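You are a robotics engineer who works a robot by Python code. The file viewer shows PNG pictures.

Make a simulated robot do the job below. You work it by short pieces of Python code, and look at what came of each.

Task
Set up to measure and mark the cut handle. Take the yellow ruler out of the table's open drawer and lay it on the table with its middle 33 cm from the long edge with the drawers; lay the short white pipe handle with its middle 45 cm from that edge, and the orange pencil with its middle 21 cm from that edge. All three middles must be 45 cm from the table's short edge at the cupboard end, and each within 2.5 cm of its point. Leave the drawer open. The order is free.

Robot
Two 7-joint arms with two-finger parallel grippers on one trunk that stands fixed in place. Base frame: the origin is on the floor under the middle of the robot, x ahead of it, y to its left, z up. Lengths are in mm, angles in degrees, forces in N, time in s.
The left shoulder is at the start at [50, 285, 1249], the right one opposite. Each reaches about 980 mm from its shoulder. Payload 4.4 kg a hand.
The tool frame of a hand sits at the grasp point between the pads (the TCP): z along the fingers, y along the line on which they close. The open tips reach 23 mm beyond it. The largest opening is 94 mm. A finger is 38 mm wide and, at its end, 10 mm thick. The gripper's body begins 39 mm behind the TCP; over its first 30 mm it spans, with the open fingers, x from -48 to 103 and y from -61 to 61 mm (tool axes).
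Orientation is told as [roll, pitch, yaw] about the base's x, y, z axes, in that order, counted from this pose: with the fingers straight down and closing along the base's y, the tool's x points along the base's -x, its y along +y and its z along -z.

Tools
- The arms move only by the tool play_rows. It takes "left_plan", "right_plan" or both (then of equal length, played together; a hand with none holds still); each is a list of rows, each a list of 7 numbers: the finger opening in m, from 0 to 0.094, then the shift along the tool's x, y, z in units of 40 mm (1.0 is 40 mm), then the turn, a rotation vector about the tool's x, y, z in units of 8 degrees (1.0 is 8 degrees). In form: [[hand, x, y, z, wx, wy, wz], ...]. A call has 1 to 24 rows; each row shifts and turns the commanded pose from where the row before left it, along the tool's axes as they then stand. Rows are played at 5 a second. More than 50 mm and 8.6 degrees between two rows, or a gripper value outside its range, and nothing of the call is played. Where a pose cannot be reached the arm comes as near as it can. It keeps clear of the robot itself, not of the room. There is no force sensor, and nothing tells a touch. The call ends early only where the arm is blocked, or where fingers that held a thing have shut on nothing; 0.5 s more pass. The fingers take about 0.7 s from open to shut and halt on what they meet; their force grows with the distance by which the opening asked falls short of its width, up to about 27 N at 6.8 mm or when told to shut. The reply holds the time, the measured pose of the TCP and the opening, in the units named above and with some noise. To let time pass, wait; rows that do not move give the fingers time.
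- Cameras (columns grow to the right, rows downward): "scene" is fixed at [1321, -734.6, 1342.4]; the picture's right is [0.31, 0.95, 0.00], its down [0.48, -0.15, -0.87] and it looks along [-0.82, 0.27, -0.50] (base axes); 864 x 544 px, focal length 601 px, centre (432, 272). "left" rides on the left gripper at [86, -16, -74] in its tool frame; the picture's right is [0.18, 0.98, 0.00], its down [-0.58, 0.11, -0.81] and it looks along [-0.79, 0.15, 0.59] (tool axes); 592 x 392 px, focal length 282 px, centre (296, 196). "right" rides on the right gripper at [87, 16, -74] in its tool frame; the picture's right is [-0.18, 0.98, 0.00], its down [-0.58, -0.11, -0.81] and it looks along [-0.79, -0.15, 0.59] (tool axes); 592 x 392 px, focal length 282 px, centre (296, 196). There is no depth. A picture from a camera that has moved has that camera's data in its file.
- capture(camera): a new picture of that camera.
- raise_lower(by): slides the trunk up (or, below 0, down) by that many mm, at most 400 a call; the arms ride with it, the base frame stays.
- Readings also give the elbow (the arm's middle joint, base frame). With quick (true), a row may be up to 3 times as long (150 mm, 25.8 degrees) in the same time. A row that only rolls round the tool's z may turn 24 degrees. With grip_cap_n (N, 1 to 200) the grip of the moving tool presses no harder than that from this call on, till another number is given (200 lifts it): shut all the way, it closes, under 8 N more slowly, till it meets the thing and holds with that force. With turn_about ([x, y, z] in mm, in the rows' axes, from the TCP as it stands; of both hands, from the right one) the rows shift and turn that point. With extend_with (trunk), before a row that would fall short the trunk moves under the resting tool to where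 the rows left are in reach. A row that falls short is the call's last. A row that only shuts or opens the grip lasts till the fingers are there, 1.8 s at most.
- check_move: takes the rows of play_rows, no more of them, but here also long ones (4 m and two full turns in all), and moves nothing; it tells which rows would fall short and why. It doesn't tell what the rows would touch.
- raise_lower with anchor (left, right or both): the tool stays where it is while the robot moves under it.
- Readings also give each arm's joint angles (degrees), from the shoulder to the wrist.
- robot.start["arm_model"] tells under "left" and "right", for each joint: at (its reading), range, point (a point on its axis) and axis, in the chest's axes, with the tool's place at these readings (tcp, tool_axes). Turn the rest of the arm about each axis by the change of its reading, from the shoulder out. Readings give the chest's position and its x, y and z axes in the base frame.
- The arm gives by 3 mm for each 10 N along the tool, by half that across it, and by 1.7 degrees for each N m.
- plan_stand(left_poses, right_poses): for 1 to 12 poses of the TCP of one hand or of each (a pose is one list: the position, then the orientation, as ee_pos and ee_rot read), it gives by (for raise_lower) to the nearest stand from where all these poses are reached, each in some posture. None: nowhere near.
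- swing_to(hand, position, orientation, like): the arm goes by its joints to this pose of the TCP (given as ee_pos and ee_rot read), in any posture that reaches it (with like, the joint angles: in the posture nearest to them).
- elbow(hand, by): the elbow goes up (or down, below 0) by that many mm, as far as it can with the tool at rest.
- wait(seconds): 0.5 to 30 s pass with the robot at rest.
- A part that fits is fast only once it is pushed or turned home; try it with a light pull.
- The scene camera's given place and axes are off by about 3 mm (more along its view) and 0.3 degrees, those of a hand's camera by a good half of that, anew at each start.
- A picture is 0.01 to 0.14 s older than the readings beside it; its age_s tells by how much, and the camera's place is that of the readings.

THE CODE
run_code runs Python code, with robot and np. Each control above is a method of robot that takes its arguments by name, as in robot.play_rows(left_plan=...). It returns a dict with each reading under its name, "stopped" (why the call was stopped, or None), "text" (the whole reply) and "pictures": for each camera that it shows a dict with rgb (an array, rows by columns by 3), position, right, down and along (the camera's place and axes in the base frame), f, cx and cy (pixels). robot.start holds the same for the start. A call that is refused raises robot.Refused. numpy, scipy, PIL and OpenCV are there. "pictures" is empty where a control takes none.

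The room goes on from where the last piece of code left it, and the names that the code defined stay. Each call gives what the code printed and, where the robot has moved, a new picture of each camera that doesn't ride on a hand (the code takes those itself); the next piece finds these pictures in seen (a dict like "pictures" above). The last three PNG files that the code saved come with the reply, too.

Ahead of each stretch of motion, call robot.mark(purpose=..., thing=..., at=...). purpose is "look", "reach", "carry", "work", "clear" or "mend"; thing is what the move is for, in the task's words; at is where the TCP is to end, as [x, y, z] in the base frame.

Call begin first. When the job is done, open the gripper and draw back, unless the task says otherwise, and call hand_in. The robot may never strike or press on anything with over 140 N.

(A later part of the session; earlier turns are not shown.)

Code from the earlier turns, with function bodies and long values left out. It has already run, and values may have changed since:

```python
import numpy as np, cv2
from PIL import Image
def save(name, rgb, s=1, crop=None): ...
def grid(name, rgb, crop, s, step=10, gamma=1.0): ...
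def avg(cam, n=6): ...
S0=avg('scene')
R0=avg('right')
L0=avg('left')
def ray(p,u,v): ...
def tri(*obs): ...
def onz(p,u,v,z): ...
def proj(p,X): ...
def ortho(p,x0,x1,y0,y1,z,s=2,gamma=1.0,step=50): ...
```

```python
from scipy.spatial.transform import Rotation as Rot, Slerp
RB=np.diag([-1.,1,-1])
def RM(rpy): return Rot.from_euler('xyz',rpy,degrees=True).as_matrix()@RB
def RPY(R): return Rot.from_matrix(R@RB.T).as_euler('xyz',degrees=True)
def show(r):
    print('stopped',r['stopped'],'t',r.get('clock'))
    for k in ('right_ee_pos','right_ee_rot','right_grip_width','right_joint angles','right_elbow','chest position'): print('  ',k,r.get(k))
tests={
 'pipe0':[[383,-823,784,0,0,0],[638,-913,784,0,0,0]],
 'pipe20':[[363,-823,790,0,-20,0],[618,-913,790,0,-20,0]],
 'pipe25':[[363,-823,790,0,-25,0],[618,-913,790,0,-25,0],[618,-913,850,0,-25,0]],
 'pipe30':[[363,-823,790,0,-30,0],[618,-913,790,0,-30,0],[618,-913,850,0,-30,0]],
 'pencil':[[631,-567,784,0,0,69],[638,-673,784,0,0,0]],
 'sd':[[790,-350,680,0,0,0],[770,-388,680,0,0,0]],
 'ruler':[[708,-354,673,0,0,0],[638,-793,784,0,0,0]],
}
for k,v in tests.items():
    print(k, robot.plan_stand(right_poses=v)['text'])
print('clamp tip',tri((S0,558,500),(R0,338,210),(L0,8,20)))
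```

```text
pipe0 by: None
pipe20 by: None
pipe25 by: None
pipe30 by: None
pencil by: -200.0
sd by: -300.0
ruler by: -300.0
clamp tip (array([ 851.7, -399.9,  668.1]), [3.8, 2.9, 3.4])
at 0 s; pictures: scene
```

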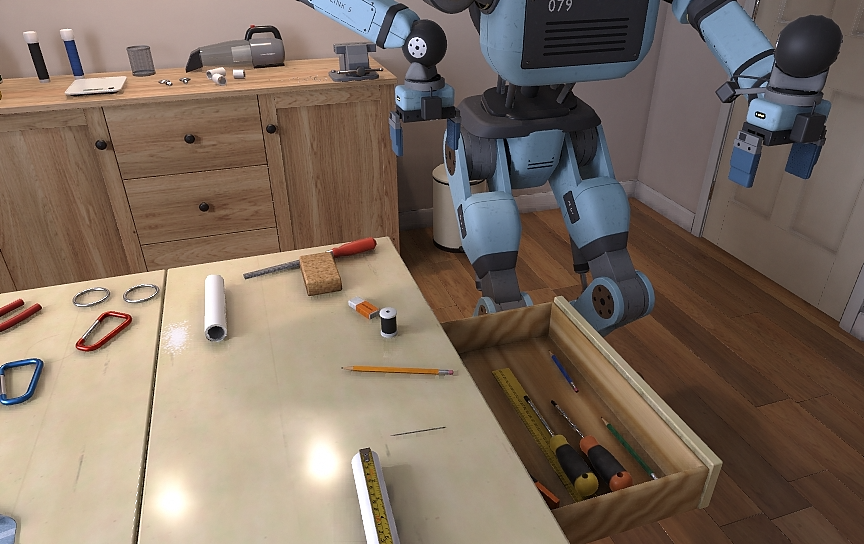

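```python
AM=robot.start['arm_model']['right']
def fk(q,chest=(0,0,1250)):
    T=np.eye(4); pts=[]
    for i in range(7):
        p=np.array(AM['point'][i]); a=np.array(AM['axis'][i]); a=a/np.linalg.norm(a)
        pts.append(T[:3,:3]@p+T[:3,3]+chest)
        Rm=Rot.from_rotvec(a*np.radians(q[i]-AM['at'][i])).as_matrix()
        Ti=np.eye(4); Ti[:3,:3]=Rm; Ti[:3,3]=p-Rm@p; T=T@Ti
    return T[:3,:3]@np.array(AM['tcp'])+T[:3,3]+chest, T[:3,:3]@np.array(AM['tool_axes']).T, np.array(pts)
for e in (2,10,20,30,40,60):
    q=list(AM['at']); q[3]=e; _,_,pts=fk(q); print(e,np.linalg.norm(pts[5]-pts[1]).round(1))
def wd(pose,sz=950):
    w=np.array(pose[:3])-162*RM(pose[3:])[:,2]
    return np.linalg.norm(w-np.array([50,-285,sz])).round(1)
for pose in ([363,-823,790,0,-30,0],[618,-913,790,0,-30,0],[608,-913,790,0,-30,0],[598,-913,790,0,-30,0],[618,-913,790,0,-35,0],[618,-913,790,0,-40,0],[618,-913,790,-8,-30,0],[618,-913,790,-15,-30,0],[624,-899,790,0,-20,-45],[624,-899,790,0,-25,-45],[638,-913,790,0,-30,-45],[638,-793,784,0,0,0]):
    print(pose,wd(pose),robot.plan_stand(right_poses=[pose])['text'])
```

```text
2 820.6
10 820.4
20 814.5
30 802.4
40 784.3
60 730.2
[363, -823, 790, 0, -30, 0] 586.2 by: -100.0
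[618, -913, 790, 0, -30, 0] 794.9 by: None
[608, -913, 790, 0, -30, 0] 788.9 by: None
[598, -913, 790, 0, -30, 0] 782.9 by: None
[618, -913, 790, 0, -35, 0] 787.9 by: None
[618, -913, 790, 0, -40, 0] 781.6 by: None
[618, -913, 790, -8, -30, 0] 777.8 by: -300.0
[618, -913, 790, -15, -30, 0] 764.2 by: -300.0
[624, -899, 790, 0, -20, -45] 785.2 by: None
[624, -899, 790, 0, -25, -45] 772.2 by: -300.0
[638, -913, 790, 0, -30, -45] 779.6 by: -300.0
[638, -793, 784, 0, 0, 0] 777.1 by: -300.0
at 0 s; pictures: scene
```

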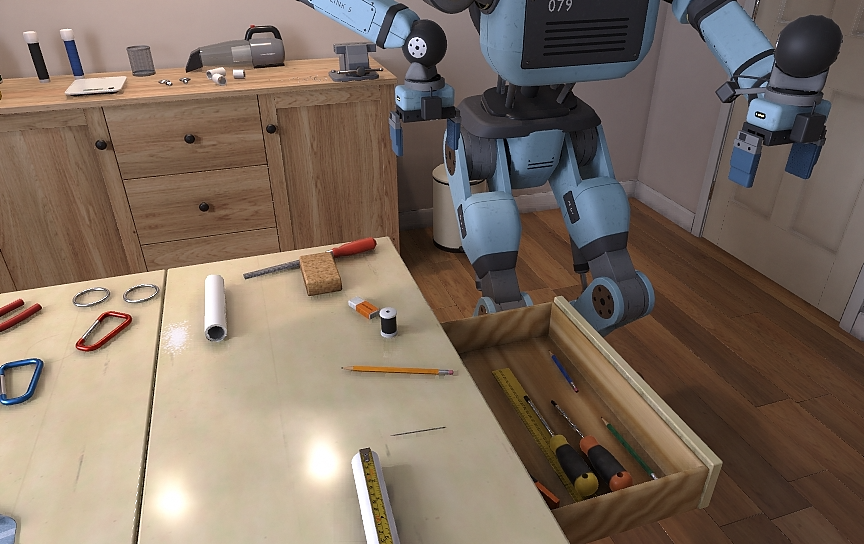

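```python
cur={'p':np.array(robot.start['right_ee_pos']),'R':RM(robot.start['right_ee_rot']),'g':94.}
def row(p0,R0_,p1,R1,g):
    d=R0_.T@(np.array(p1)-p0)/40
    w=Rot.from_matrix(R0_.T@R1).as_rotvec(degrees=True)/8
    return [float(min(max(g,0),94))/1000,*map(float,d),*map(float,w)]
for pose in ([618,-913,1090,0,-30,0],[618,-913,1090,0,-25,0],[618,-913,1090,0,-20,0],[628,-913,1090,0,-20,0],[638,-913,1090,0,-10,0]):
    r=robot.check_move(right_plan=[row(cur['p'],cur['R'],pose[:3],RM(pose[3:]),94)])
    print(pose,wd(pose,1250),r['text']); print()
print(r.keys())
```

```text
[618, -913, 1090, 0, -30, 0] 794.9 every row is in reach

[618, -913, 1090, 0, -25, 0] 802.6 every row is in reach

[618, -913, 1090, 0, -20, 0] 810.7 every row is in reach

[628, -913, 1090, 0, -20, 0] 817.0 every row is in reach

[638, -913, 1090, 0, -10, 0] 841.3 right hand would fall short: row 1 (row 1: the arm is stretched; short by 22.0 mm and 0.0 degrees; no clear posture reaches the last pose from here; with extend_with the robot looks for a place from which the rows are in reach)

dict_keys(['stopped', 'text', 'right hand would fall short', 'pictures'])
at 0 s; pictures: scene
```

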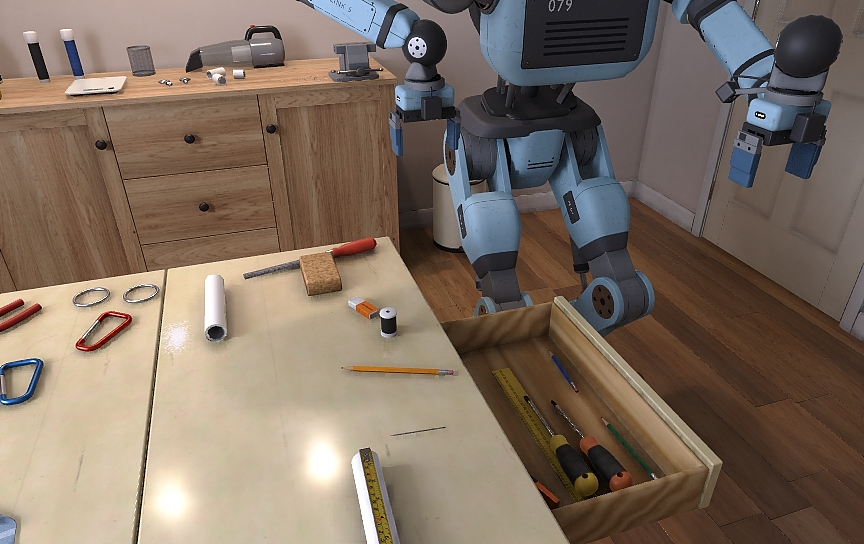

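```python
def plan(wps, vmax=46., wmax=7.8, acc=20., blend=40., vend=6.):
    """wps: (pos, rpy, opening). Rounded corners, eased speed. Returns rows and poses."""
    P=[cur['p']]+[np.array(w[0],float) for w in wps]
    Rs=[cur['R']]+[RM(w[1]) for w in wps]
    G=[cur['g']]+[w[2] for w in wps]
    seg=[max(np.linalg.norm(P[i+1]-P[i]), Rot.from_matrix(Rs[i].T@Rs[i+1]).magnitude()*57.3*vmax/wmax,1e-3) for i in range(len(wps))]
    S=np.concatenate([[0],np.cumsum(seg)]); sl=Slerp(S,Rot.from_matrix(np.array(Rs))); P=np.array(P)
    lin=lambda s: np.array([np.interp(s,S,P[:,k]) for k in range(3)])
    def pos(s):
        for i in range(1,len(S)-1):
            b=min(blend,seg[i-1]/2,seg[i]/2)
            if abs(s-S[i])<b:
                t=(s-S[i]+b)/(2*b); return (1-t)**2*lin(S[i]-b)+2*t*(1-t)*P[i]+t*t*lin(S[i]+b)
        return lin(s)
    n=1
    while True:
        v=np.array([min(vmax,acc*(i+0.6),vend+acc*0.7*(n-1-i)) for i in range(n)])
        if v.sum()>=S[-1]: break
        n+=1
    ss=np.minimum(np.cumsum(v)*S[-1]/v.sum(),S[-1])
    rows=[];poses=[];p0,R0_=cur['p'],cur['R']
    for s in ss:
        p1=pos(s);R1=sl(s).as_matrix(); g=G[min(int(np.searchsorted(S,s-1e-6)),len(G)-1)]
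        rows.append(row(p0,R0_,p1,R1,g));poses.append((p1,R1,g));p0,R0_=p1,R1
    return rows,poses
last=None
def play(rows,poses,**kw):
    global last
    c=robot.check_move(right_plan=rows[:24])
    if 'every row' not in c['text']:
        print('NOT PLAYED',c['text']); return None
    for i in range(0,len(rows),24):
        last=robot.play_rows(right_plan=rows[i:i+24],**kw)
        p,Rr,g=poses[min(i+24,len(rows))-1]
        cur.update(p=p,R=Rr,g=g)
        if last['stopped']:
            cur.update(p=np.array(last['right_ee_pos']),R=RM(last['right_ee_rot'])); print(last['text']); return None
    print('rows',len(rows),'aim',cur['p'].round(1),RPY(cur['R']).round(1)); show(last)
    return last
def go(wps,cap=None,**kw):
    rows,poses=plan(wps,**kw)
    return play(rows,poses,**({} if cap is None else {'grip_cap_n':cap}))
def grip(g,cap=None):
    return play([[g/1000,0,0,0,0,0,0]],[(cur['p'],cur['R'],g)],**({} if cap is None else {'grip_cap_n':cap}))
robot.mark(purpose='reach',thing='short white pipe handle',at=[364,-822,793])
r=go([([324,-822,863],[0,-30,0],66)])
if r:
    print(list(r['pictures'].keys()))
    r=robot.raise_lower(by=-250,anchor='right'); print(r['text'])
    R1=avg('right'); grid('a.png',R1['rgb'],(0,0,592,260),2.5,step=20)
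```

```text
rows 13 aim [ 324. -822.  863.] [  0. -30.   0.]
stopped None t 3.1
   right_ee_pos [324.1, -822.2, 863.8]
   right_ee_rot [0.2, -30.1, -0.2]
   right_grip_width 66.1
   right_joint angles [49.3, 102.5, -98.3, 87.4, 142.3, -18.4, -55.4]
   right_elbow [-5.3, -700.1, 1294.9]
   chest position [-0.1, 0.9, 1250.0]
[]
clock: 7.3
left_ee_pos: [683.2, -3.2, 791.6]
left_ee_rot: [0.0, -0.1, 0.0]
left_grip_width: 94.2
left_joint angles: [60.4, -1.6, -44.9, 69.1, 41.4, -114.1, 47.1]
left_elbow: [423.5, 258.5, 804.2]
right_ee_pos: [323.6, -822.1, 864.0]
right_ee_rot: [0.1, -30.1, -0.1]
right_grip_width: 66.1
right_joint angles: [39.1, 123.0, -68.7, 97.7, 134.4, -38.7, -38.6]
right_elbow: [-80.1, -646.3, 1167.3]
trunk travel left (down, up): [-78.0, 485.0]
chest position: [0.0, -0.6, 999.0]
chest axes: [[1.0, 0.0, 0.0], [0.0, 1.0, 0.0], [0.0, 0.0, 1.0]]
at 7 s; pictures: scene, a.png
```

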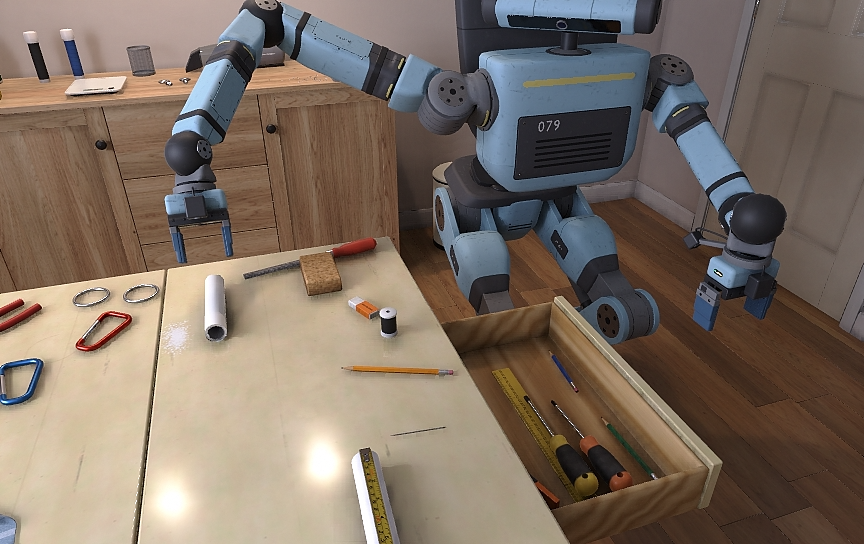

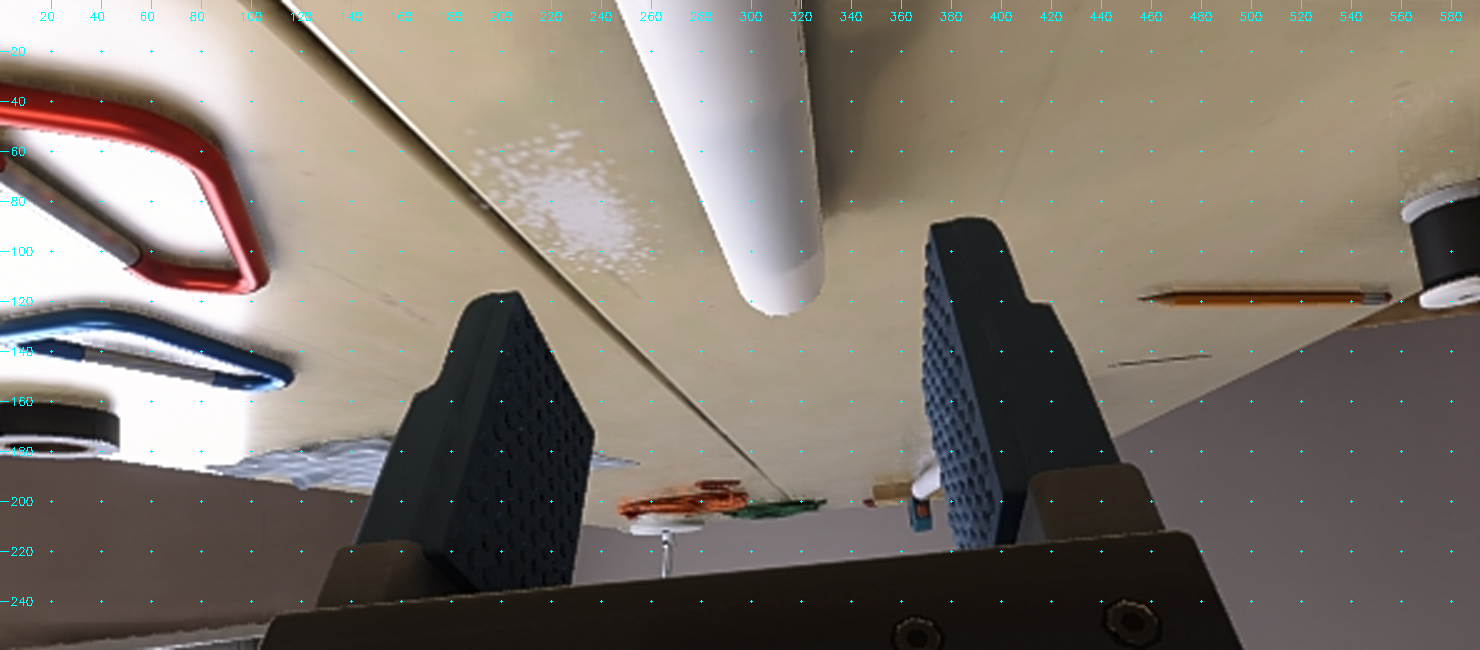

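```python
grid('a.png',R1['rgb'],(230,0,360,140),7)
grid('b.png',R1['rgb'],(430,60,592,180),8)
S1=avg('scene')
grid('c.png',S1['rgb'],(150,180,260,350),6)
print('pencil tip',tri((S0,341,367.5),(R1,455,119)))
print('pencil end',tri((S0,453,371.8),(R1,556,118),(R0,293,201.5)), tri((R1,556,118),(R0,293,201.5)))
print('needle',tri((S0,391,435.5),(R1,443,146)),tri((S0,445,427),(R1,484,141.5)))
print('pipe top end',tri((S0,215.3,323.5),(R1,311,126)))
for a,b in (((246.5,0),(321,0)),((294,112),(329,108))):
    print(onz(R1,*a,776.7),onz(R1,*b,776.7))
print('seam',onz(R1,114,0,760),onz(R1,220,107,760),onz(R1,300,186,760))
```

```text
pencil tip (array([ 599. , -644.8,  763.3]), [1.4, 1.4])
pencil end (array([ 660.5, -485.5,  763.8]), [3.1, 1.6, 1.8]) (array([ 660.7, -483.7,  764.4]), [0.4, 0.4])
needle (array([ 755.7, -607.4,  761.6]), [1.6, 1.6]) (array([ 762.2, -534.6,  761.3]), [1.8, 1.8])
pipe top end (array([ 465.9, -822.4,  792.4]), [1.4, 1.4])
[ 328.7 -838.4  776.7] [ 338.3 -803.6  776.7]
[ 465.4 -838.4  776.7] [ 468.9 -805.3  776.7]
seam [ 328.8 -908.9  760. ] [ 464.5 -911.5  760. ] [1059.2 -918.1  760. ]
at 7 s; pictures: a.png, b.png, c.png
```

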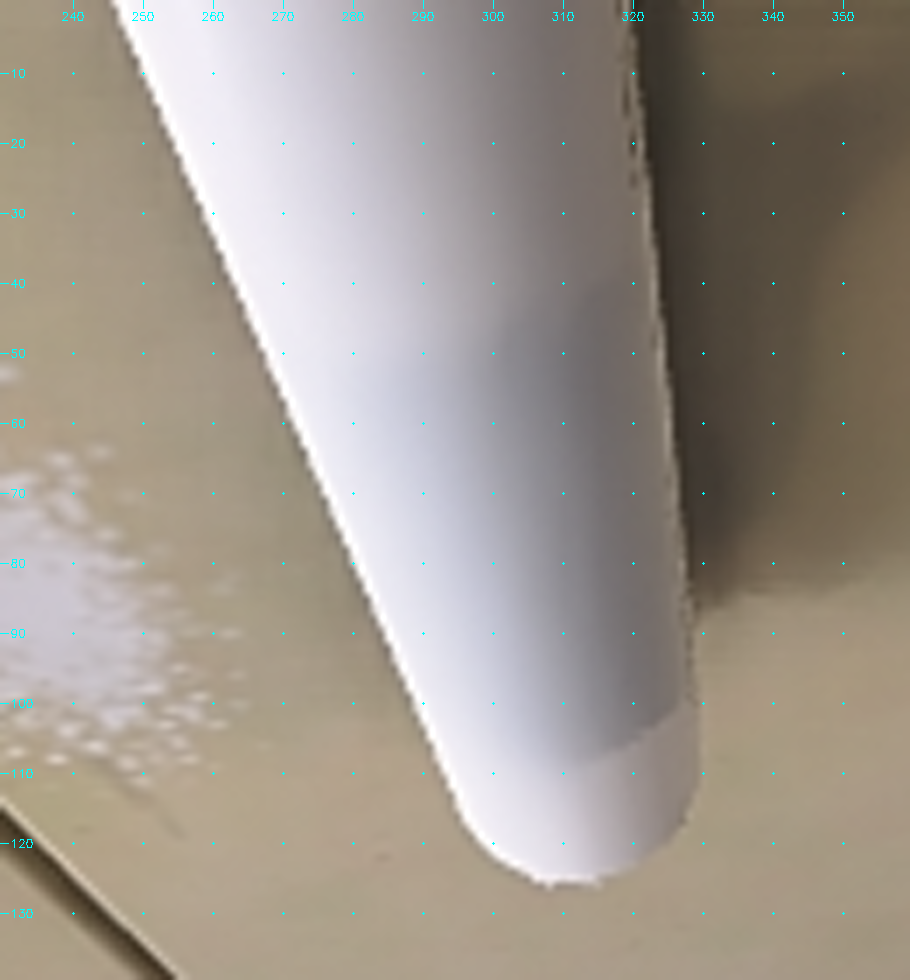

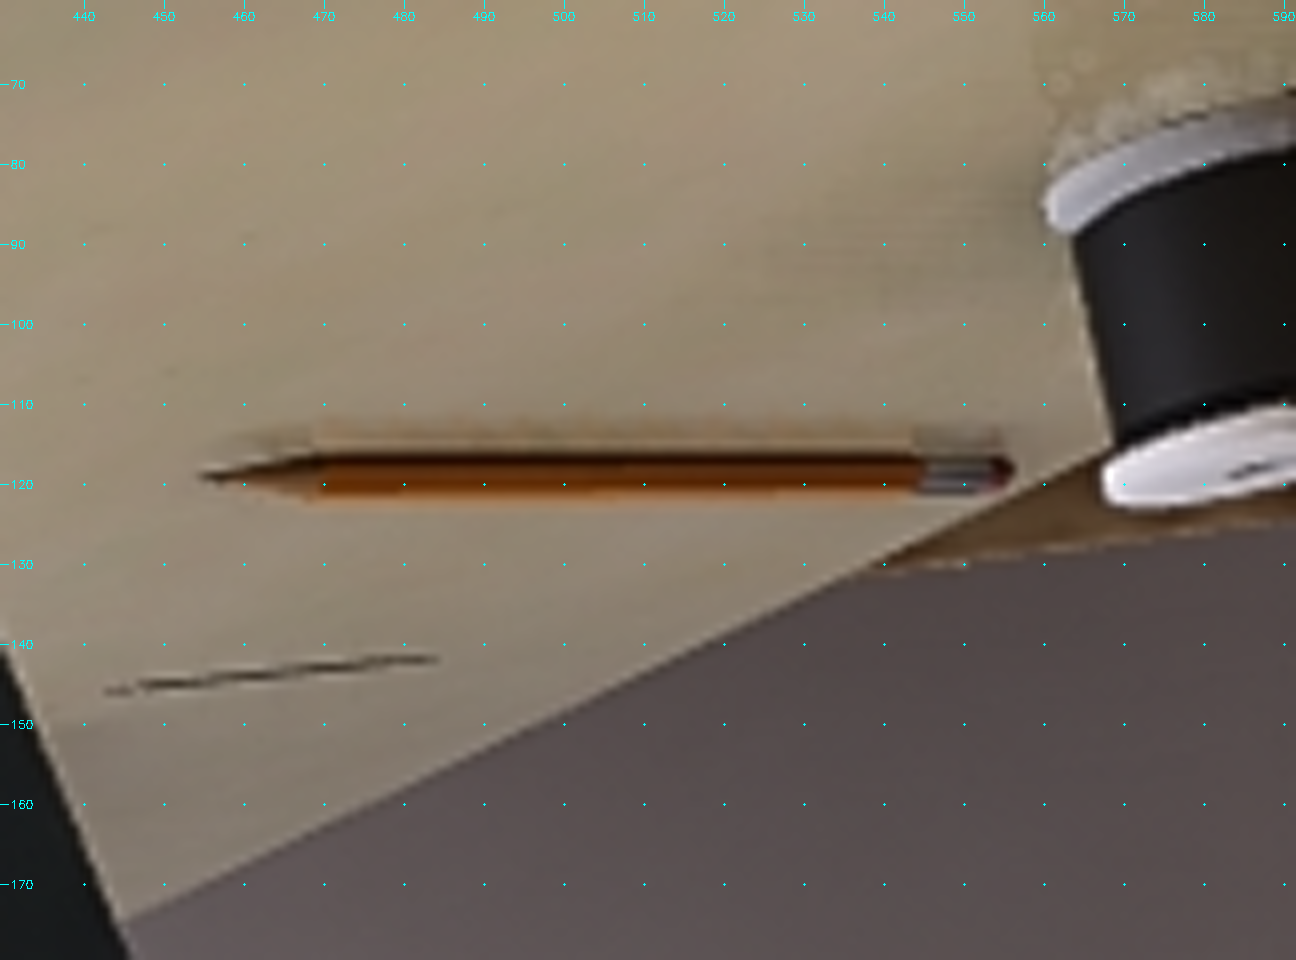

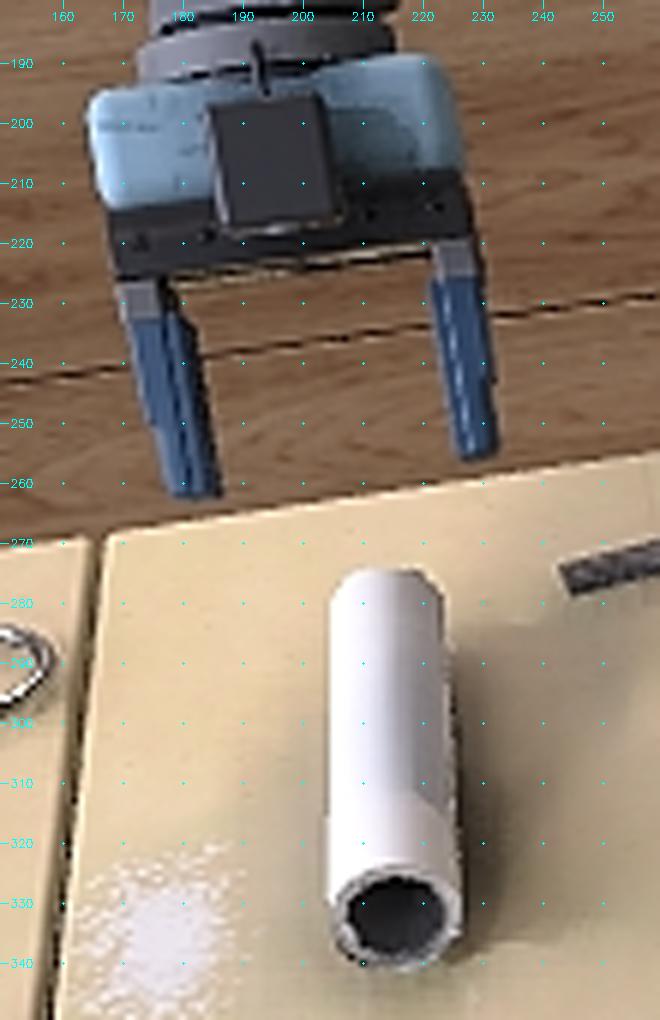

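```python
r=go([([364,-821.5,792.5],[0,-30,0],66)],vmax=30)
if r:
    r=grip(0,cap=22)
    R2=avg('right'); S2=avg('scene')
    grid('a.png',R2['rgb'],(0,0,592,260),2.5,step=20)
    grid('c.png',S2['rgb'],(150,210,280,360),6)
```

```text
rows 5 aim [ 364.  -821.5  792.5] [ -0. -30.   0.]
stopped None t 8.8
   right_ee_pos [362.4, -821.0, 793.8]
   right_ee_rot [0.1, -30.1, -0.2]
   right_grip_width 66.1
   right_joint angles [35.9, 114.3, -69.2, 94.1, 130.0, -33.0, -35.6]
   right_elbow [-33.2, -677.1, 1130.1]
   chest position [0.0, -0.6, 999.1]
rows 1 aim [ 364.  -821.5  792.5] [ -0. -30.   0.]
stopped None t 10.3
   right_ee_pos [363.1, -820.4, 793.6]
   right_ee_rot [0.1, -30.1, -0.1]
   right_grip_width 33.1
   right_joint angles [36.0, 114.2, -69.3, 94.1, 130.0, -33.0, -35.7]
   right_elbow [-34.0, -676.3, 1130.7]
   chest position [0.0, -0.6, 999.1]
at 10 s; pictures: scene, a.png, c.png
```

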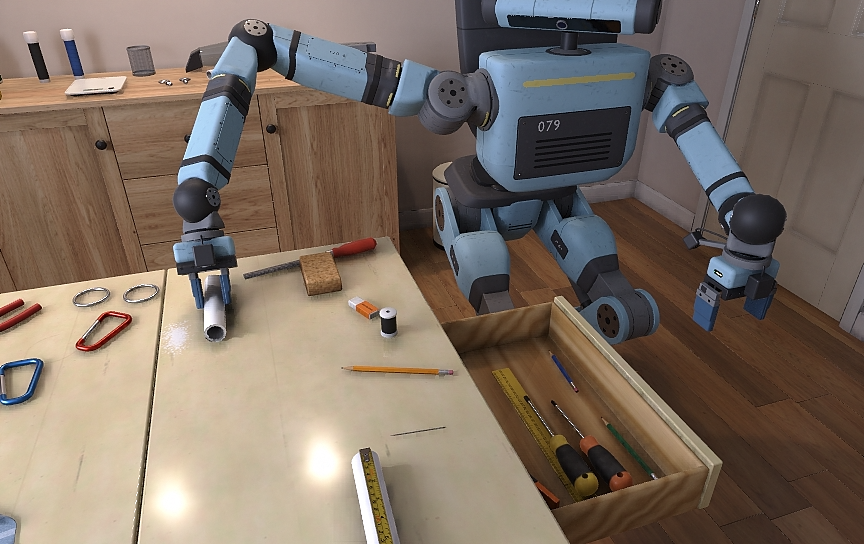

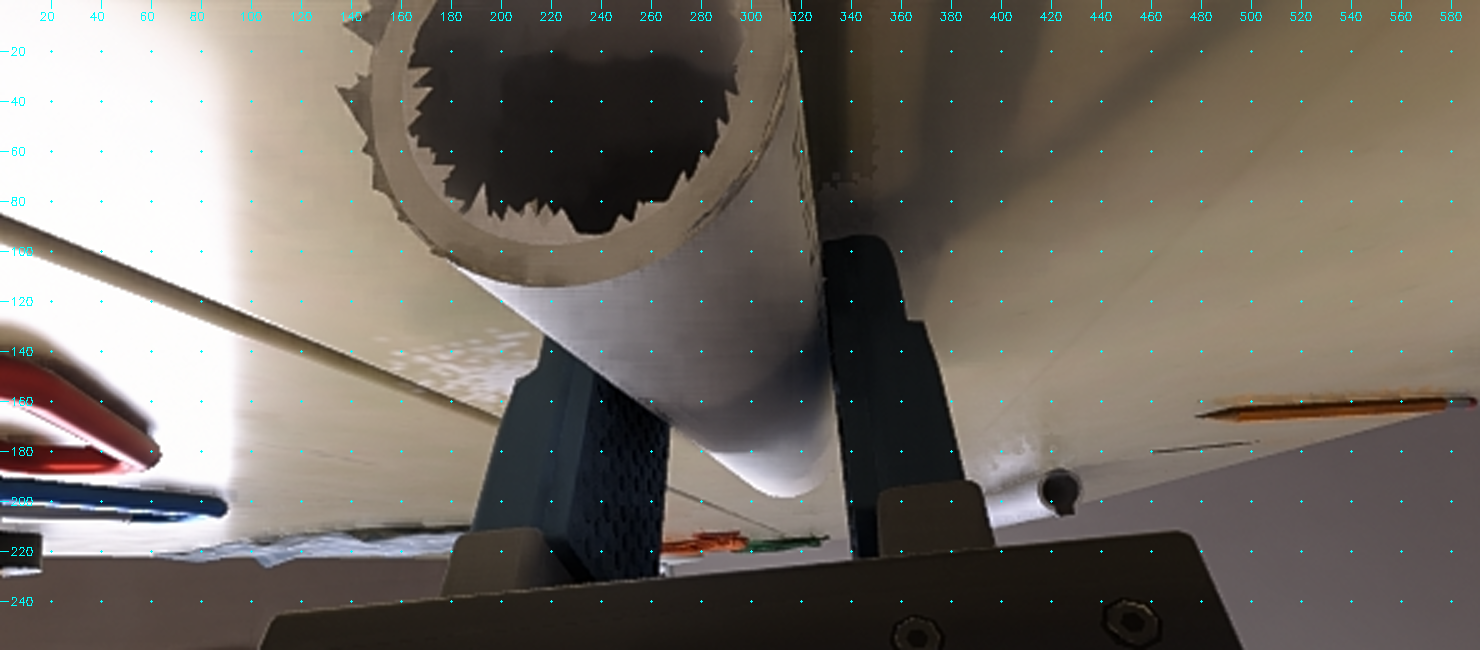

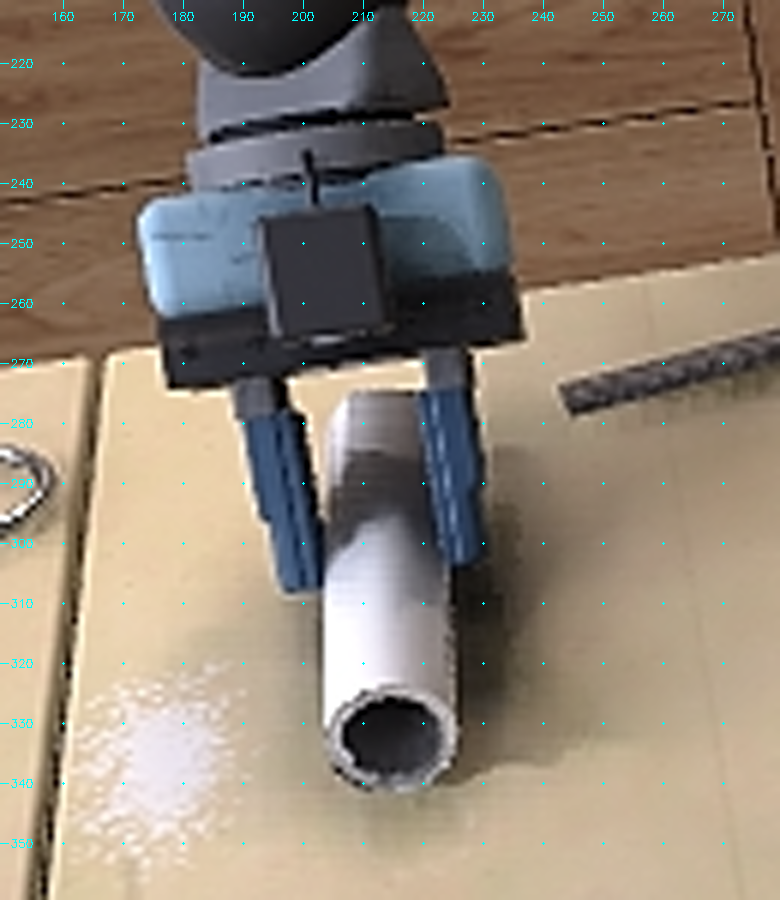

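```python
a,ra=tri((S2,213.3,274.3),(R2,226,114)); b,rb=tri((S2,214.7,323.5),(R2,312,198))
print(a,ra,b,rb,(a+b)/2)
print('edge',onz(R0,247,0,760.5),onz(R0,252,0,758),onz(R0,312,225,760.5),onz(R1,445,174,760.5),onz(R1,538,131,760.5))
def sync():
    cur.update(p=np.array(last['right_ee_pos']),R=RM(last['right_ee_rot']))
sync()
off=(a[0]+b[0])/2-cur['p'][0]; print('off',off)
tx=637.5-off
robot.mark(purpose='carry',thing='short white pipe handle',at=[float(tx),-911.5,793.5])
r=go([([368,-823,835],[0,-30,0],0),([tx-8,-909,835],[0,-30,0],0),([tx,-911.5,800],[0,-30,0],0)],vmax=42)
R3=avg('right'); S3=avg('scene')
grid('a.png',R3['rgb'],(0,0,592,260),2.5,step=20)
grid('c.png',S3['rgb'],(70,320,240,500),5)
```

```text
[ 299.8 -823.7  791.3] [0.7, 0.7] [ 465.  -823.5  792.2] [1.5, 1.5] [ 382.4  -823.6   791.75]
edge [ 315.3 -464.   760.5] [ 317.  -459.6  758. ] [ 765.3 -460.3  760.5] [1166.7 -462.3  760.5] [ 742.3 -456.   760.5]
off 19.299999999999955
rows 11 aim [ 618.2 -911.5  800. ] [  0. -30.   0.]
stopped None t 12.9
   right_ee_pos [619.4, -911.6, 798.5]
   right_ee_rot [-0.2, -30.2, 0.2]
   right_grip_width 33.1
   right_joint angles [59.1, 62.6, -28.8, 34.2, 73.5, -72.2, -39.9]
   right_elbow [231.8, -652.8, 908.4]
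   chest position [0.3, -0.8, 998.6]
at 13 s; pictures: scene, a.png, c.png
```

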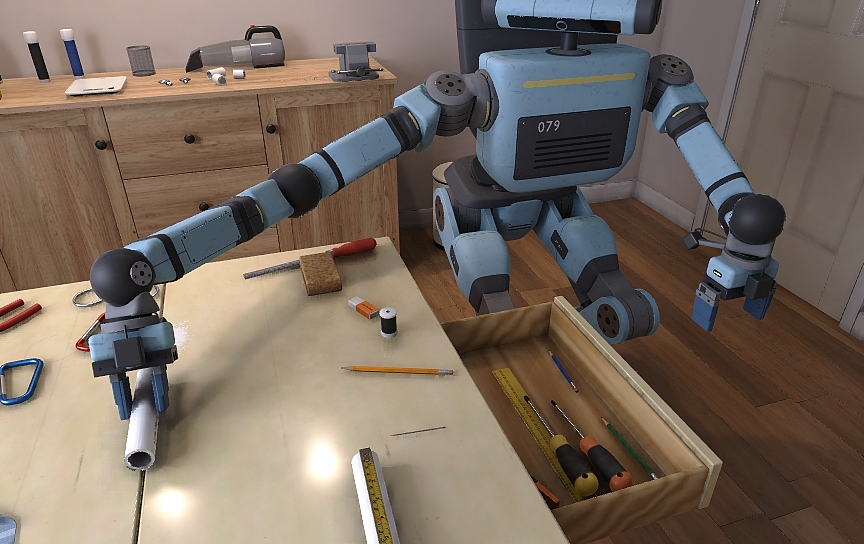

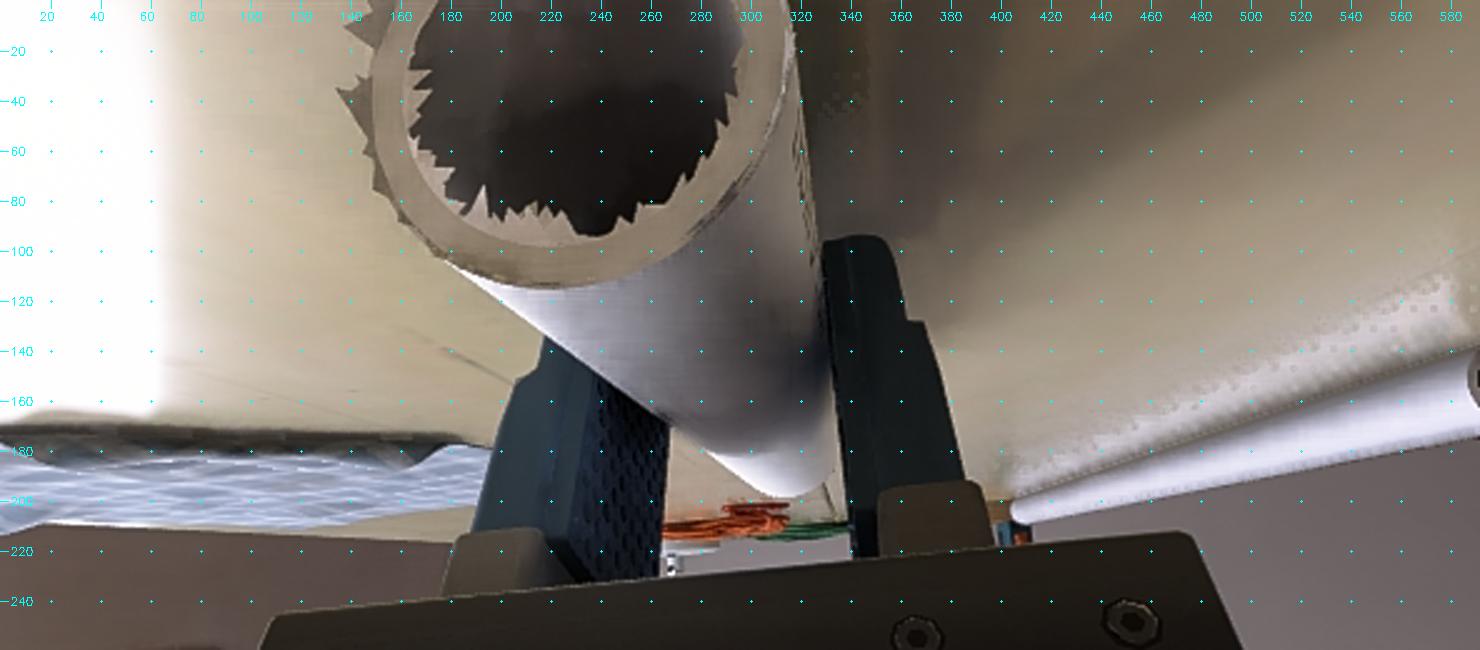

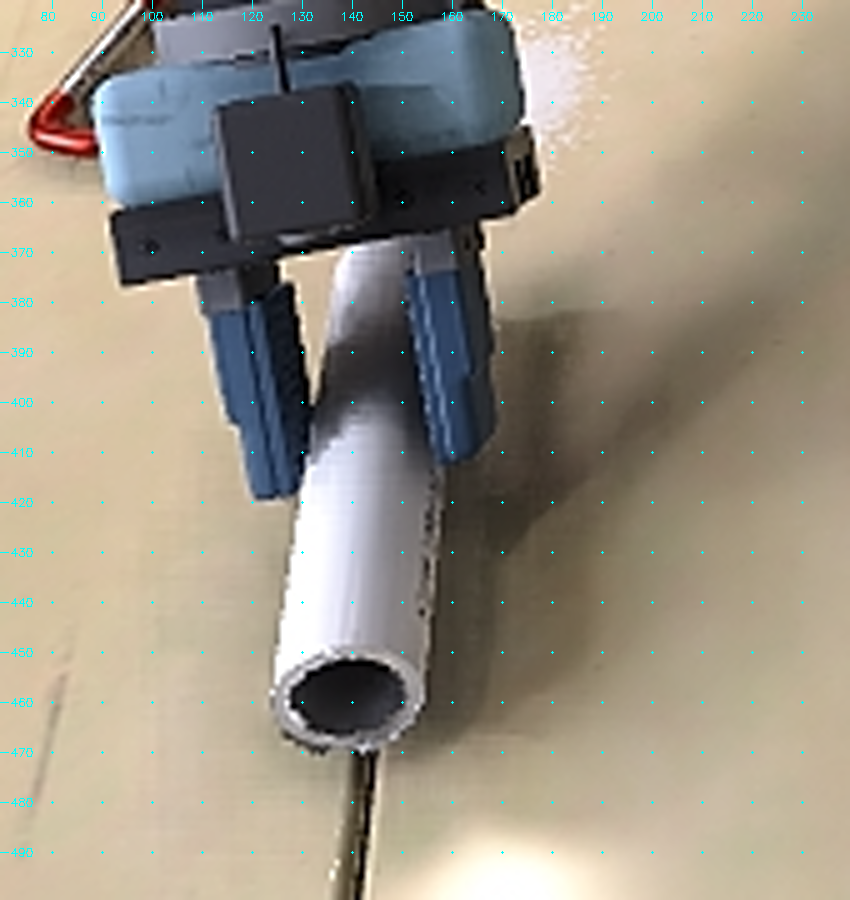

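```python
pe=onz(S3,139.3,459,781.5); se=onz(S3,142.3,472,759.5); print(pe,se)
dy=float(np.clip(se[1]-pe[1],-2,2))
r=go([(cur['p']+[0,dy,-5.5],[0,-30,0],0)],vmax=10,vend=2,acc=5)
robot.mark(purpose='clear',thing='short white pipe handle',at=[float(tx),-911.5,793.5])
r=grip(50)
R4=avg('right'); S4=avg('scene')
grid('a.png',R4['rgb'],(0,0,592,260),2.5,step=20)
grid('c.png',S4['rgb'],(70,320,240,500),5)
```

```text
[ 720.2 -913.2  781.5] [ 720.2 -914.7  759.5]
rows 3 aim [ 618.2 -913.   794.5] [  0. -30.   0.]
stopped None t 13.7
   right_ee_pos [617.8, -912.5, 793.3]
   right_ee_rot [-0.2, -30.2, 0.2]
   right_grip_width 33.1
   right_joint angles [58.8, 62.4, -28.7, 33.6, 73.6, -71.7, -40.5]
   right_elbow [233.5, -653.2, 907.9]
   chest position [0.4, -0.7, 998.6]
rows 1 aim [ 618.2 -913.   794.5] [  0. -30.   0.]
stopped None t 14.3
   right_ee_pos [617.9, -912.5, 793.3]
   right_ee_rot [-0.2, -30.2, 0.2]
   right_grip_width 50.1
   right_joint angles [58.9, 62.3, -28.7, 33.5, 73.6, -71.7, -40.5]
   right_elbow [233.5, -653.2, 907.9]
   chest position [0.3, -0.7, 998.6]
at 14 s; pictures: scene, a.png, c.png
```

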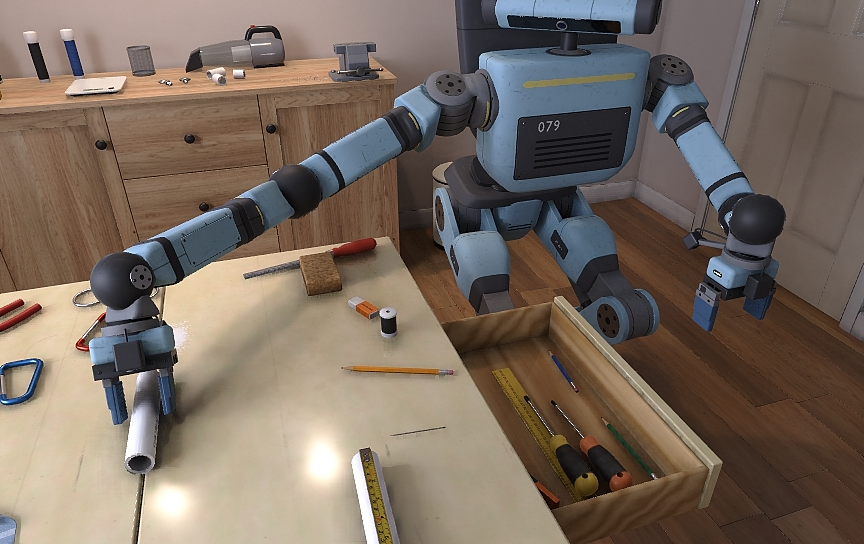

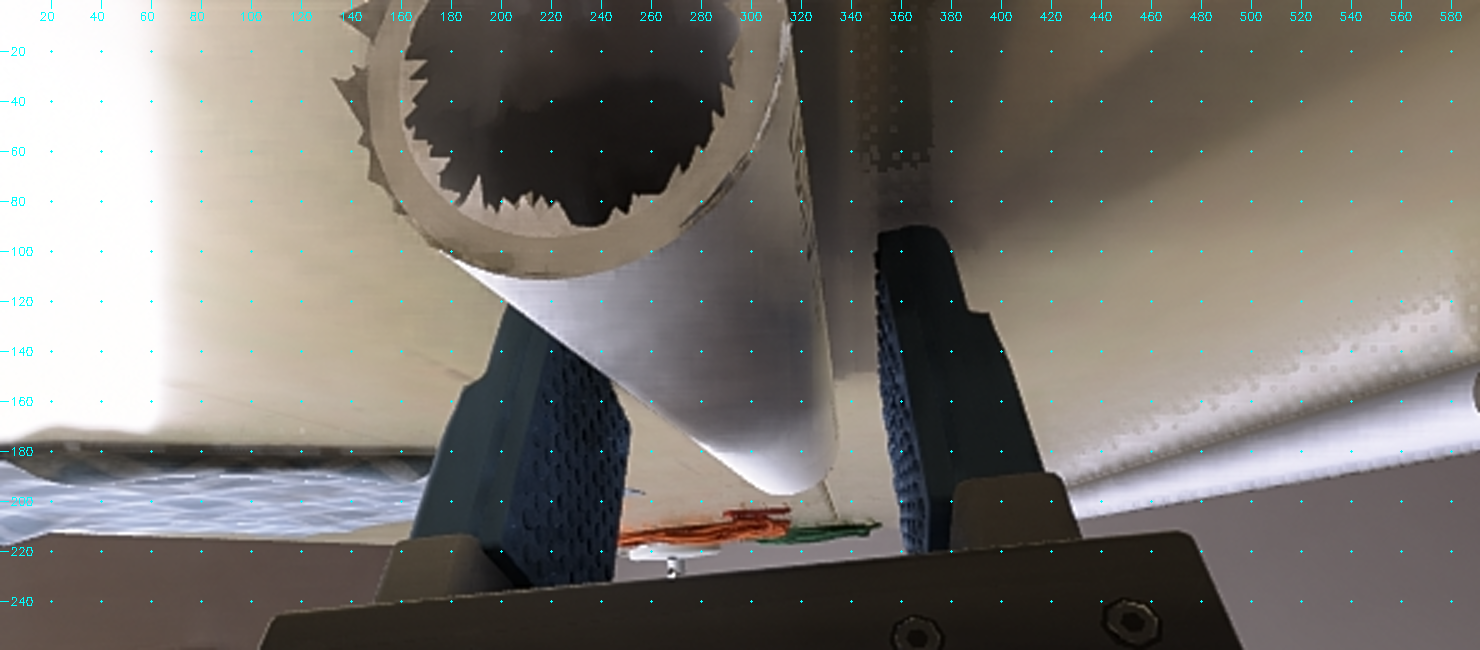

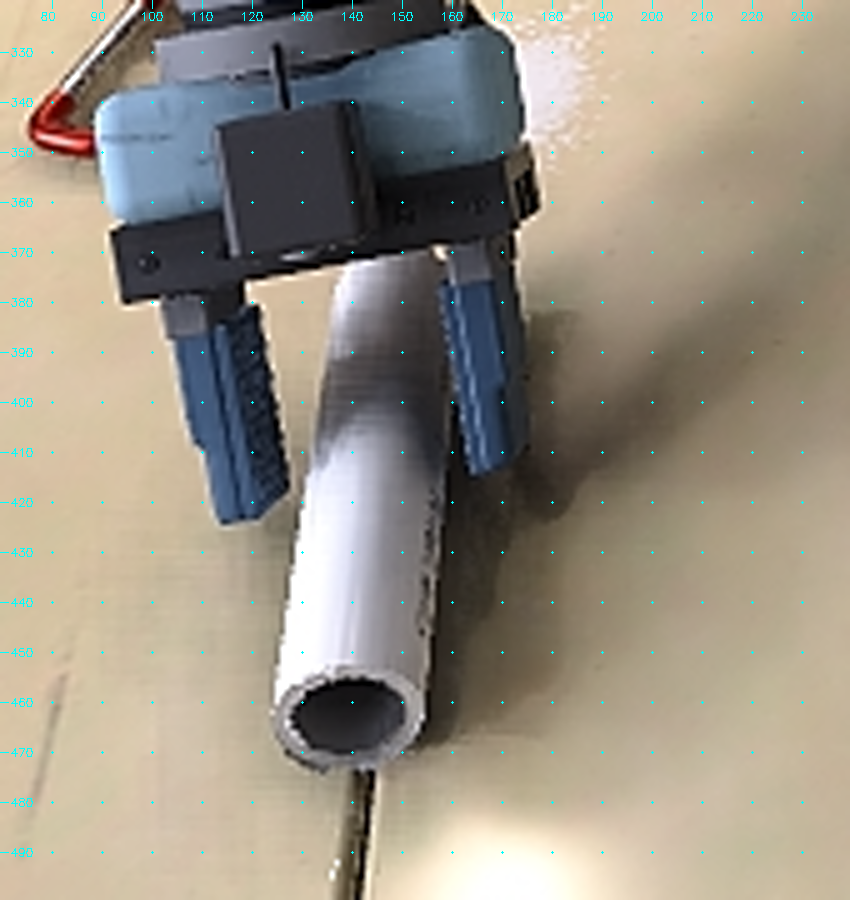

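```python
robot.mark(purpose='reach',thing='orange pencil',at=[630,-564,784.5])
r=go([([598,-908,862],[0,-27,3],50),([630,-564,868],[0,0,66],32),([630,-564,825],[0,0,68.9],32)],blend=35)
R5=avg('right'); S5=avg('scene')
grid('a.png',R5['rgb'],(0,0,592,260),2.5,step=20)
grid('c.png',S5['rgb'],(320,270,480,400),7)
```

```text
rows 14 aim [ 630. -564.  825.] [ 0.   0.  68.9]
stopped None t 17.5
   right_ee_pos [629.8, -565.1, 822.9]
   right_ee_rot [0.0, 0.3, 68.9]
   right_grip_width 32.4
   right_joint angles [57.6, 59.6, -44.0, 82.4, 71.2, -104.5, -55.0]
   right_elbow [247.0, -640.3, 893.5]
   chest position [1.1, -0.2, 999.6]
at 17 s; pictures: scene, a.png, c.png
```

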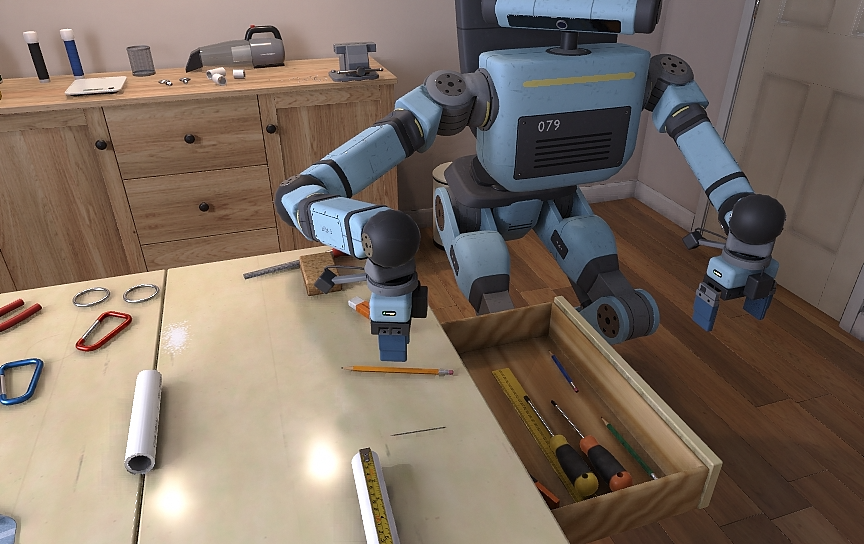

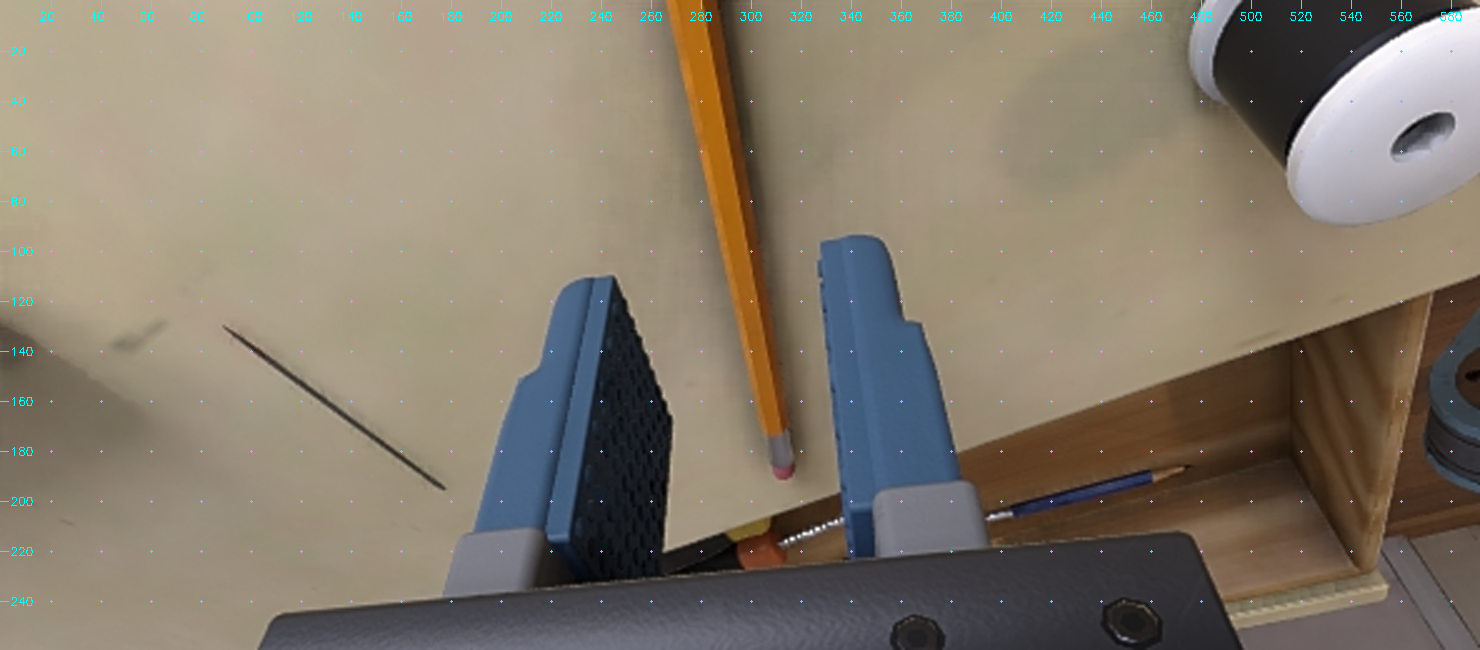

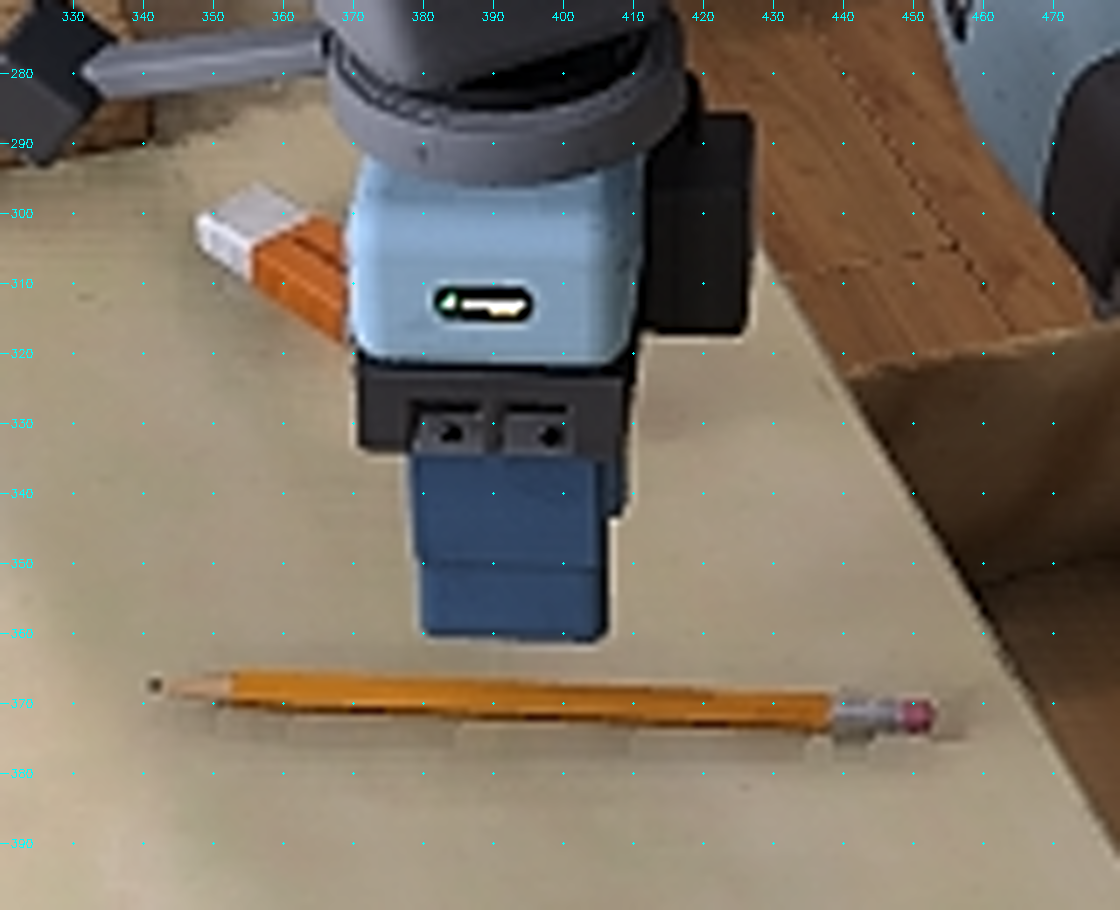

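```python
print(onz(R5,277,0,764),onz(R5,310,172,764),onz(R5,313,190,764))
print('needle',tri((S0,391,435.5),(R1,443,146),(R5,88.5,129.5)),tri((S0,445,427),(R1,484,141.5),(R5,177.5,195)))
print('needle hand only',tri((R1,443,146),(R5,88.5,129.5)),tri((R1,484,141.5),(R5,177.5,195)))
print('pencil end',tri((R1,556,118),(R0,293,201.5),(R5,313,190)))
print('edge',onz(R5,268,217.5,760),onz(R5,384,181,760),onz(R5,590,110,760))
print('pipe',onz(S5,139.5,463,776.5),onz(S5,150,369.5,793))
# finger tips seen in the hand camera, in tool axes
Rm=RM(last['right_ee_rot']); p=np.array(last['right_ee_pos'])
for (u,v,y) in ((245,109.5,-16.2),(268.5,167,-16.2),(328,96,16.2)):
    o,d=ray(R5,u,v); o=Rm.T@(o-p); d=Rm.T@d; print((o+d*(y-o[1])/d[1]).round(1))
for X in ([19,-16.2,23],[-19,-16.2,23],[19,16.2,23]): print(proj(R5,p+Rm@np.array(X)).round(1))
for X in ([19,-22,23],[-19,-22,23]): print('scene',proj(S5,p+Rm@np.array(X)).round(1))
```

```text
[ 612.9 -604.6  764. ] [ 654.  -503.1  764. ] [ 662.4 -483.3  764. ]
needle (array([ 755.1, -607.5,  761.2]), [1.5, 1.8, 0.5]) (array([ 761.9, -533.9,  761.4]), [2.5, 1.2, 1.4])
needle hand only (array([ 751.3, -607.9,  763.3]), [0.4, 0.4]) (array([ 760.6, -533.4,  762.5]), [0.2, 0.2])
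pencil end (array([ 661.7, -483.6,  764.2]), [0.7, 0.4, 0.5])
edge [ 720.5 -463.8  760. ] [ 612.4 -460.   760. ] [ 489.3 -461.4  760. ]
pipe [ 721.7 -913.9  776.5] [ 558.2 -910.6  793. ]
[ 18.9 -16.2  21.9]
[-18.4 -16.2  23.1]
[ 506.2   16.2 -679.6]
[245.2 107.6]
[268.8 167.8]
[322.9  95.2]
scene [382.5 358.2]
scene [408.7 359.3]
at 17 s; pictures: none, as the robot has not moved
```

```python
def bias(): return cur['p']-np.array(last['right_ee_pos'])
B=bias(); print(B)
r=go([(np.array([629.5,-564,784.3])+B,[0,0,68.5],32)],vmax=20,vend=3,acc=12)
if r:
    r=grip(0,cap=15)
    R6=avg('right'); S6=avg('scene')
    grid('a.png',R6['rgb'],(160,0,460,260),4,step=20)
    grid('c.png',S6['rgb'],(320,290,480,400),7)
```

```text
[0.2 1.1 2.1]
rows 4 aim [ 629.7 -562.9  786.4] [ 0.   0.  68.5]
stopped None t 18.5
   right_ee_pos [629.5, -566.0, 784.4]
   right_ee_rot [-0.1, 0.2, 68.4]
   right_grip_width 32.4
   right_joint angles [54.3, 59.3, -44.4, 82.0, 70.3, -100.7, -54.7]
   right_elbow [241.8, -636.3, 879.7]
   chest position [1.2, -0.2, 999.5]
rows 1 aim [ 629.7 -562.9  786.4] [ 0.   0.  68.5]
stopped None t 20.1
   right_ee_pos [629.0, -564.3, 784.4]
   right_ee_rot [-0.1, 0.5, 68.3]
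   right_grip_width 7.0
   right_joint angles [54.2, 59.4, -44.4, 82.1, 70.3, -100.8, -54.6]
   right_elbow [241.8, -636.3, 879.7]
   chest position [1.2, -0.2, 999.5]
at 20 s; pictures: scene, a.png, c.png
```

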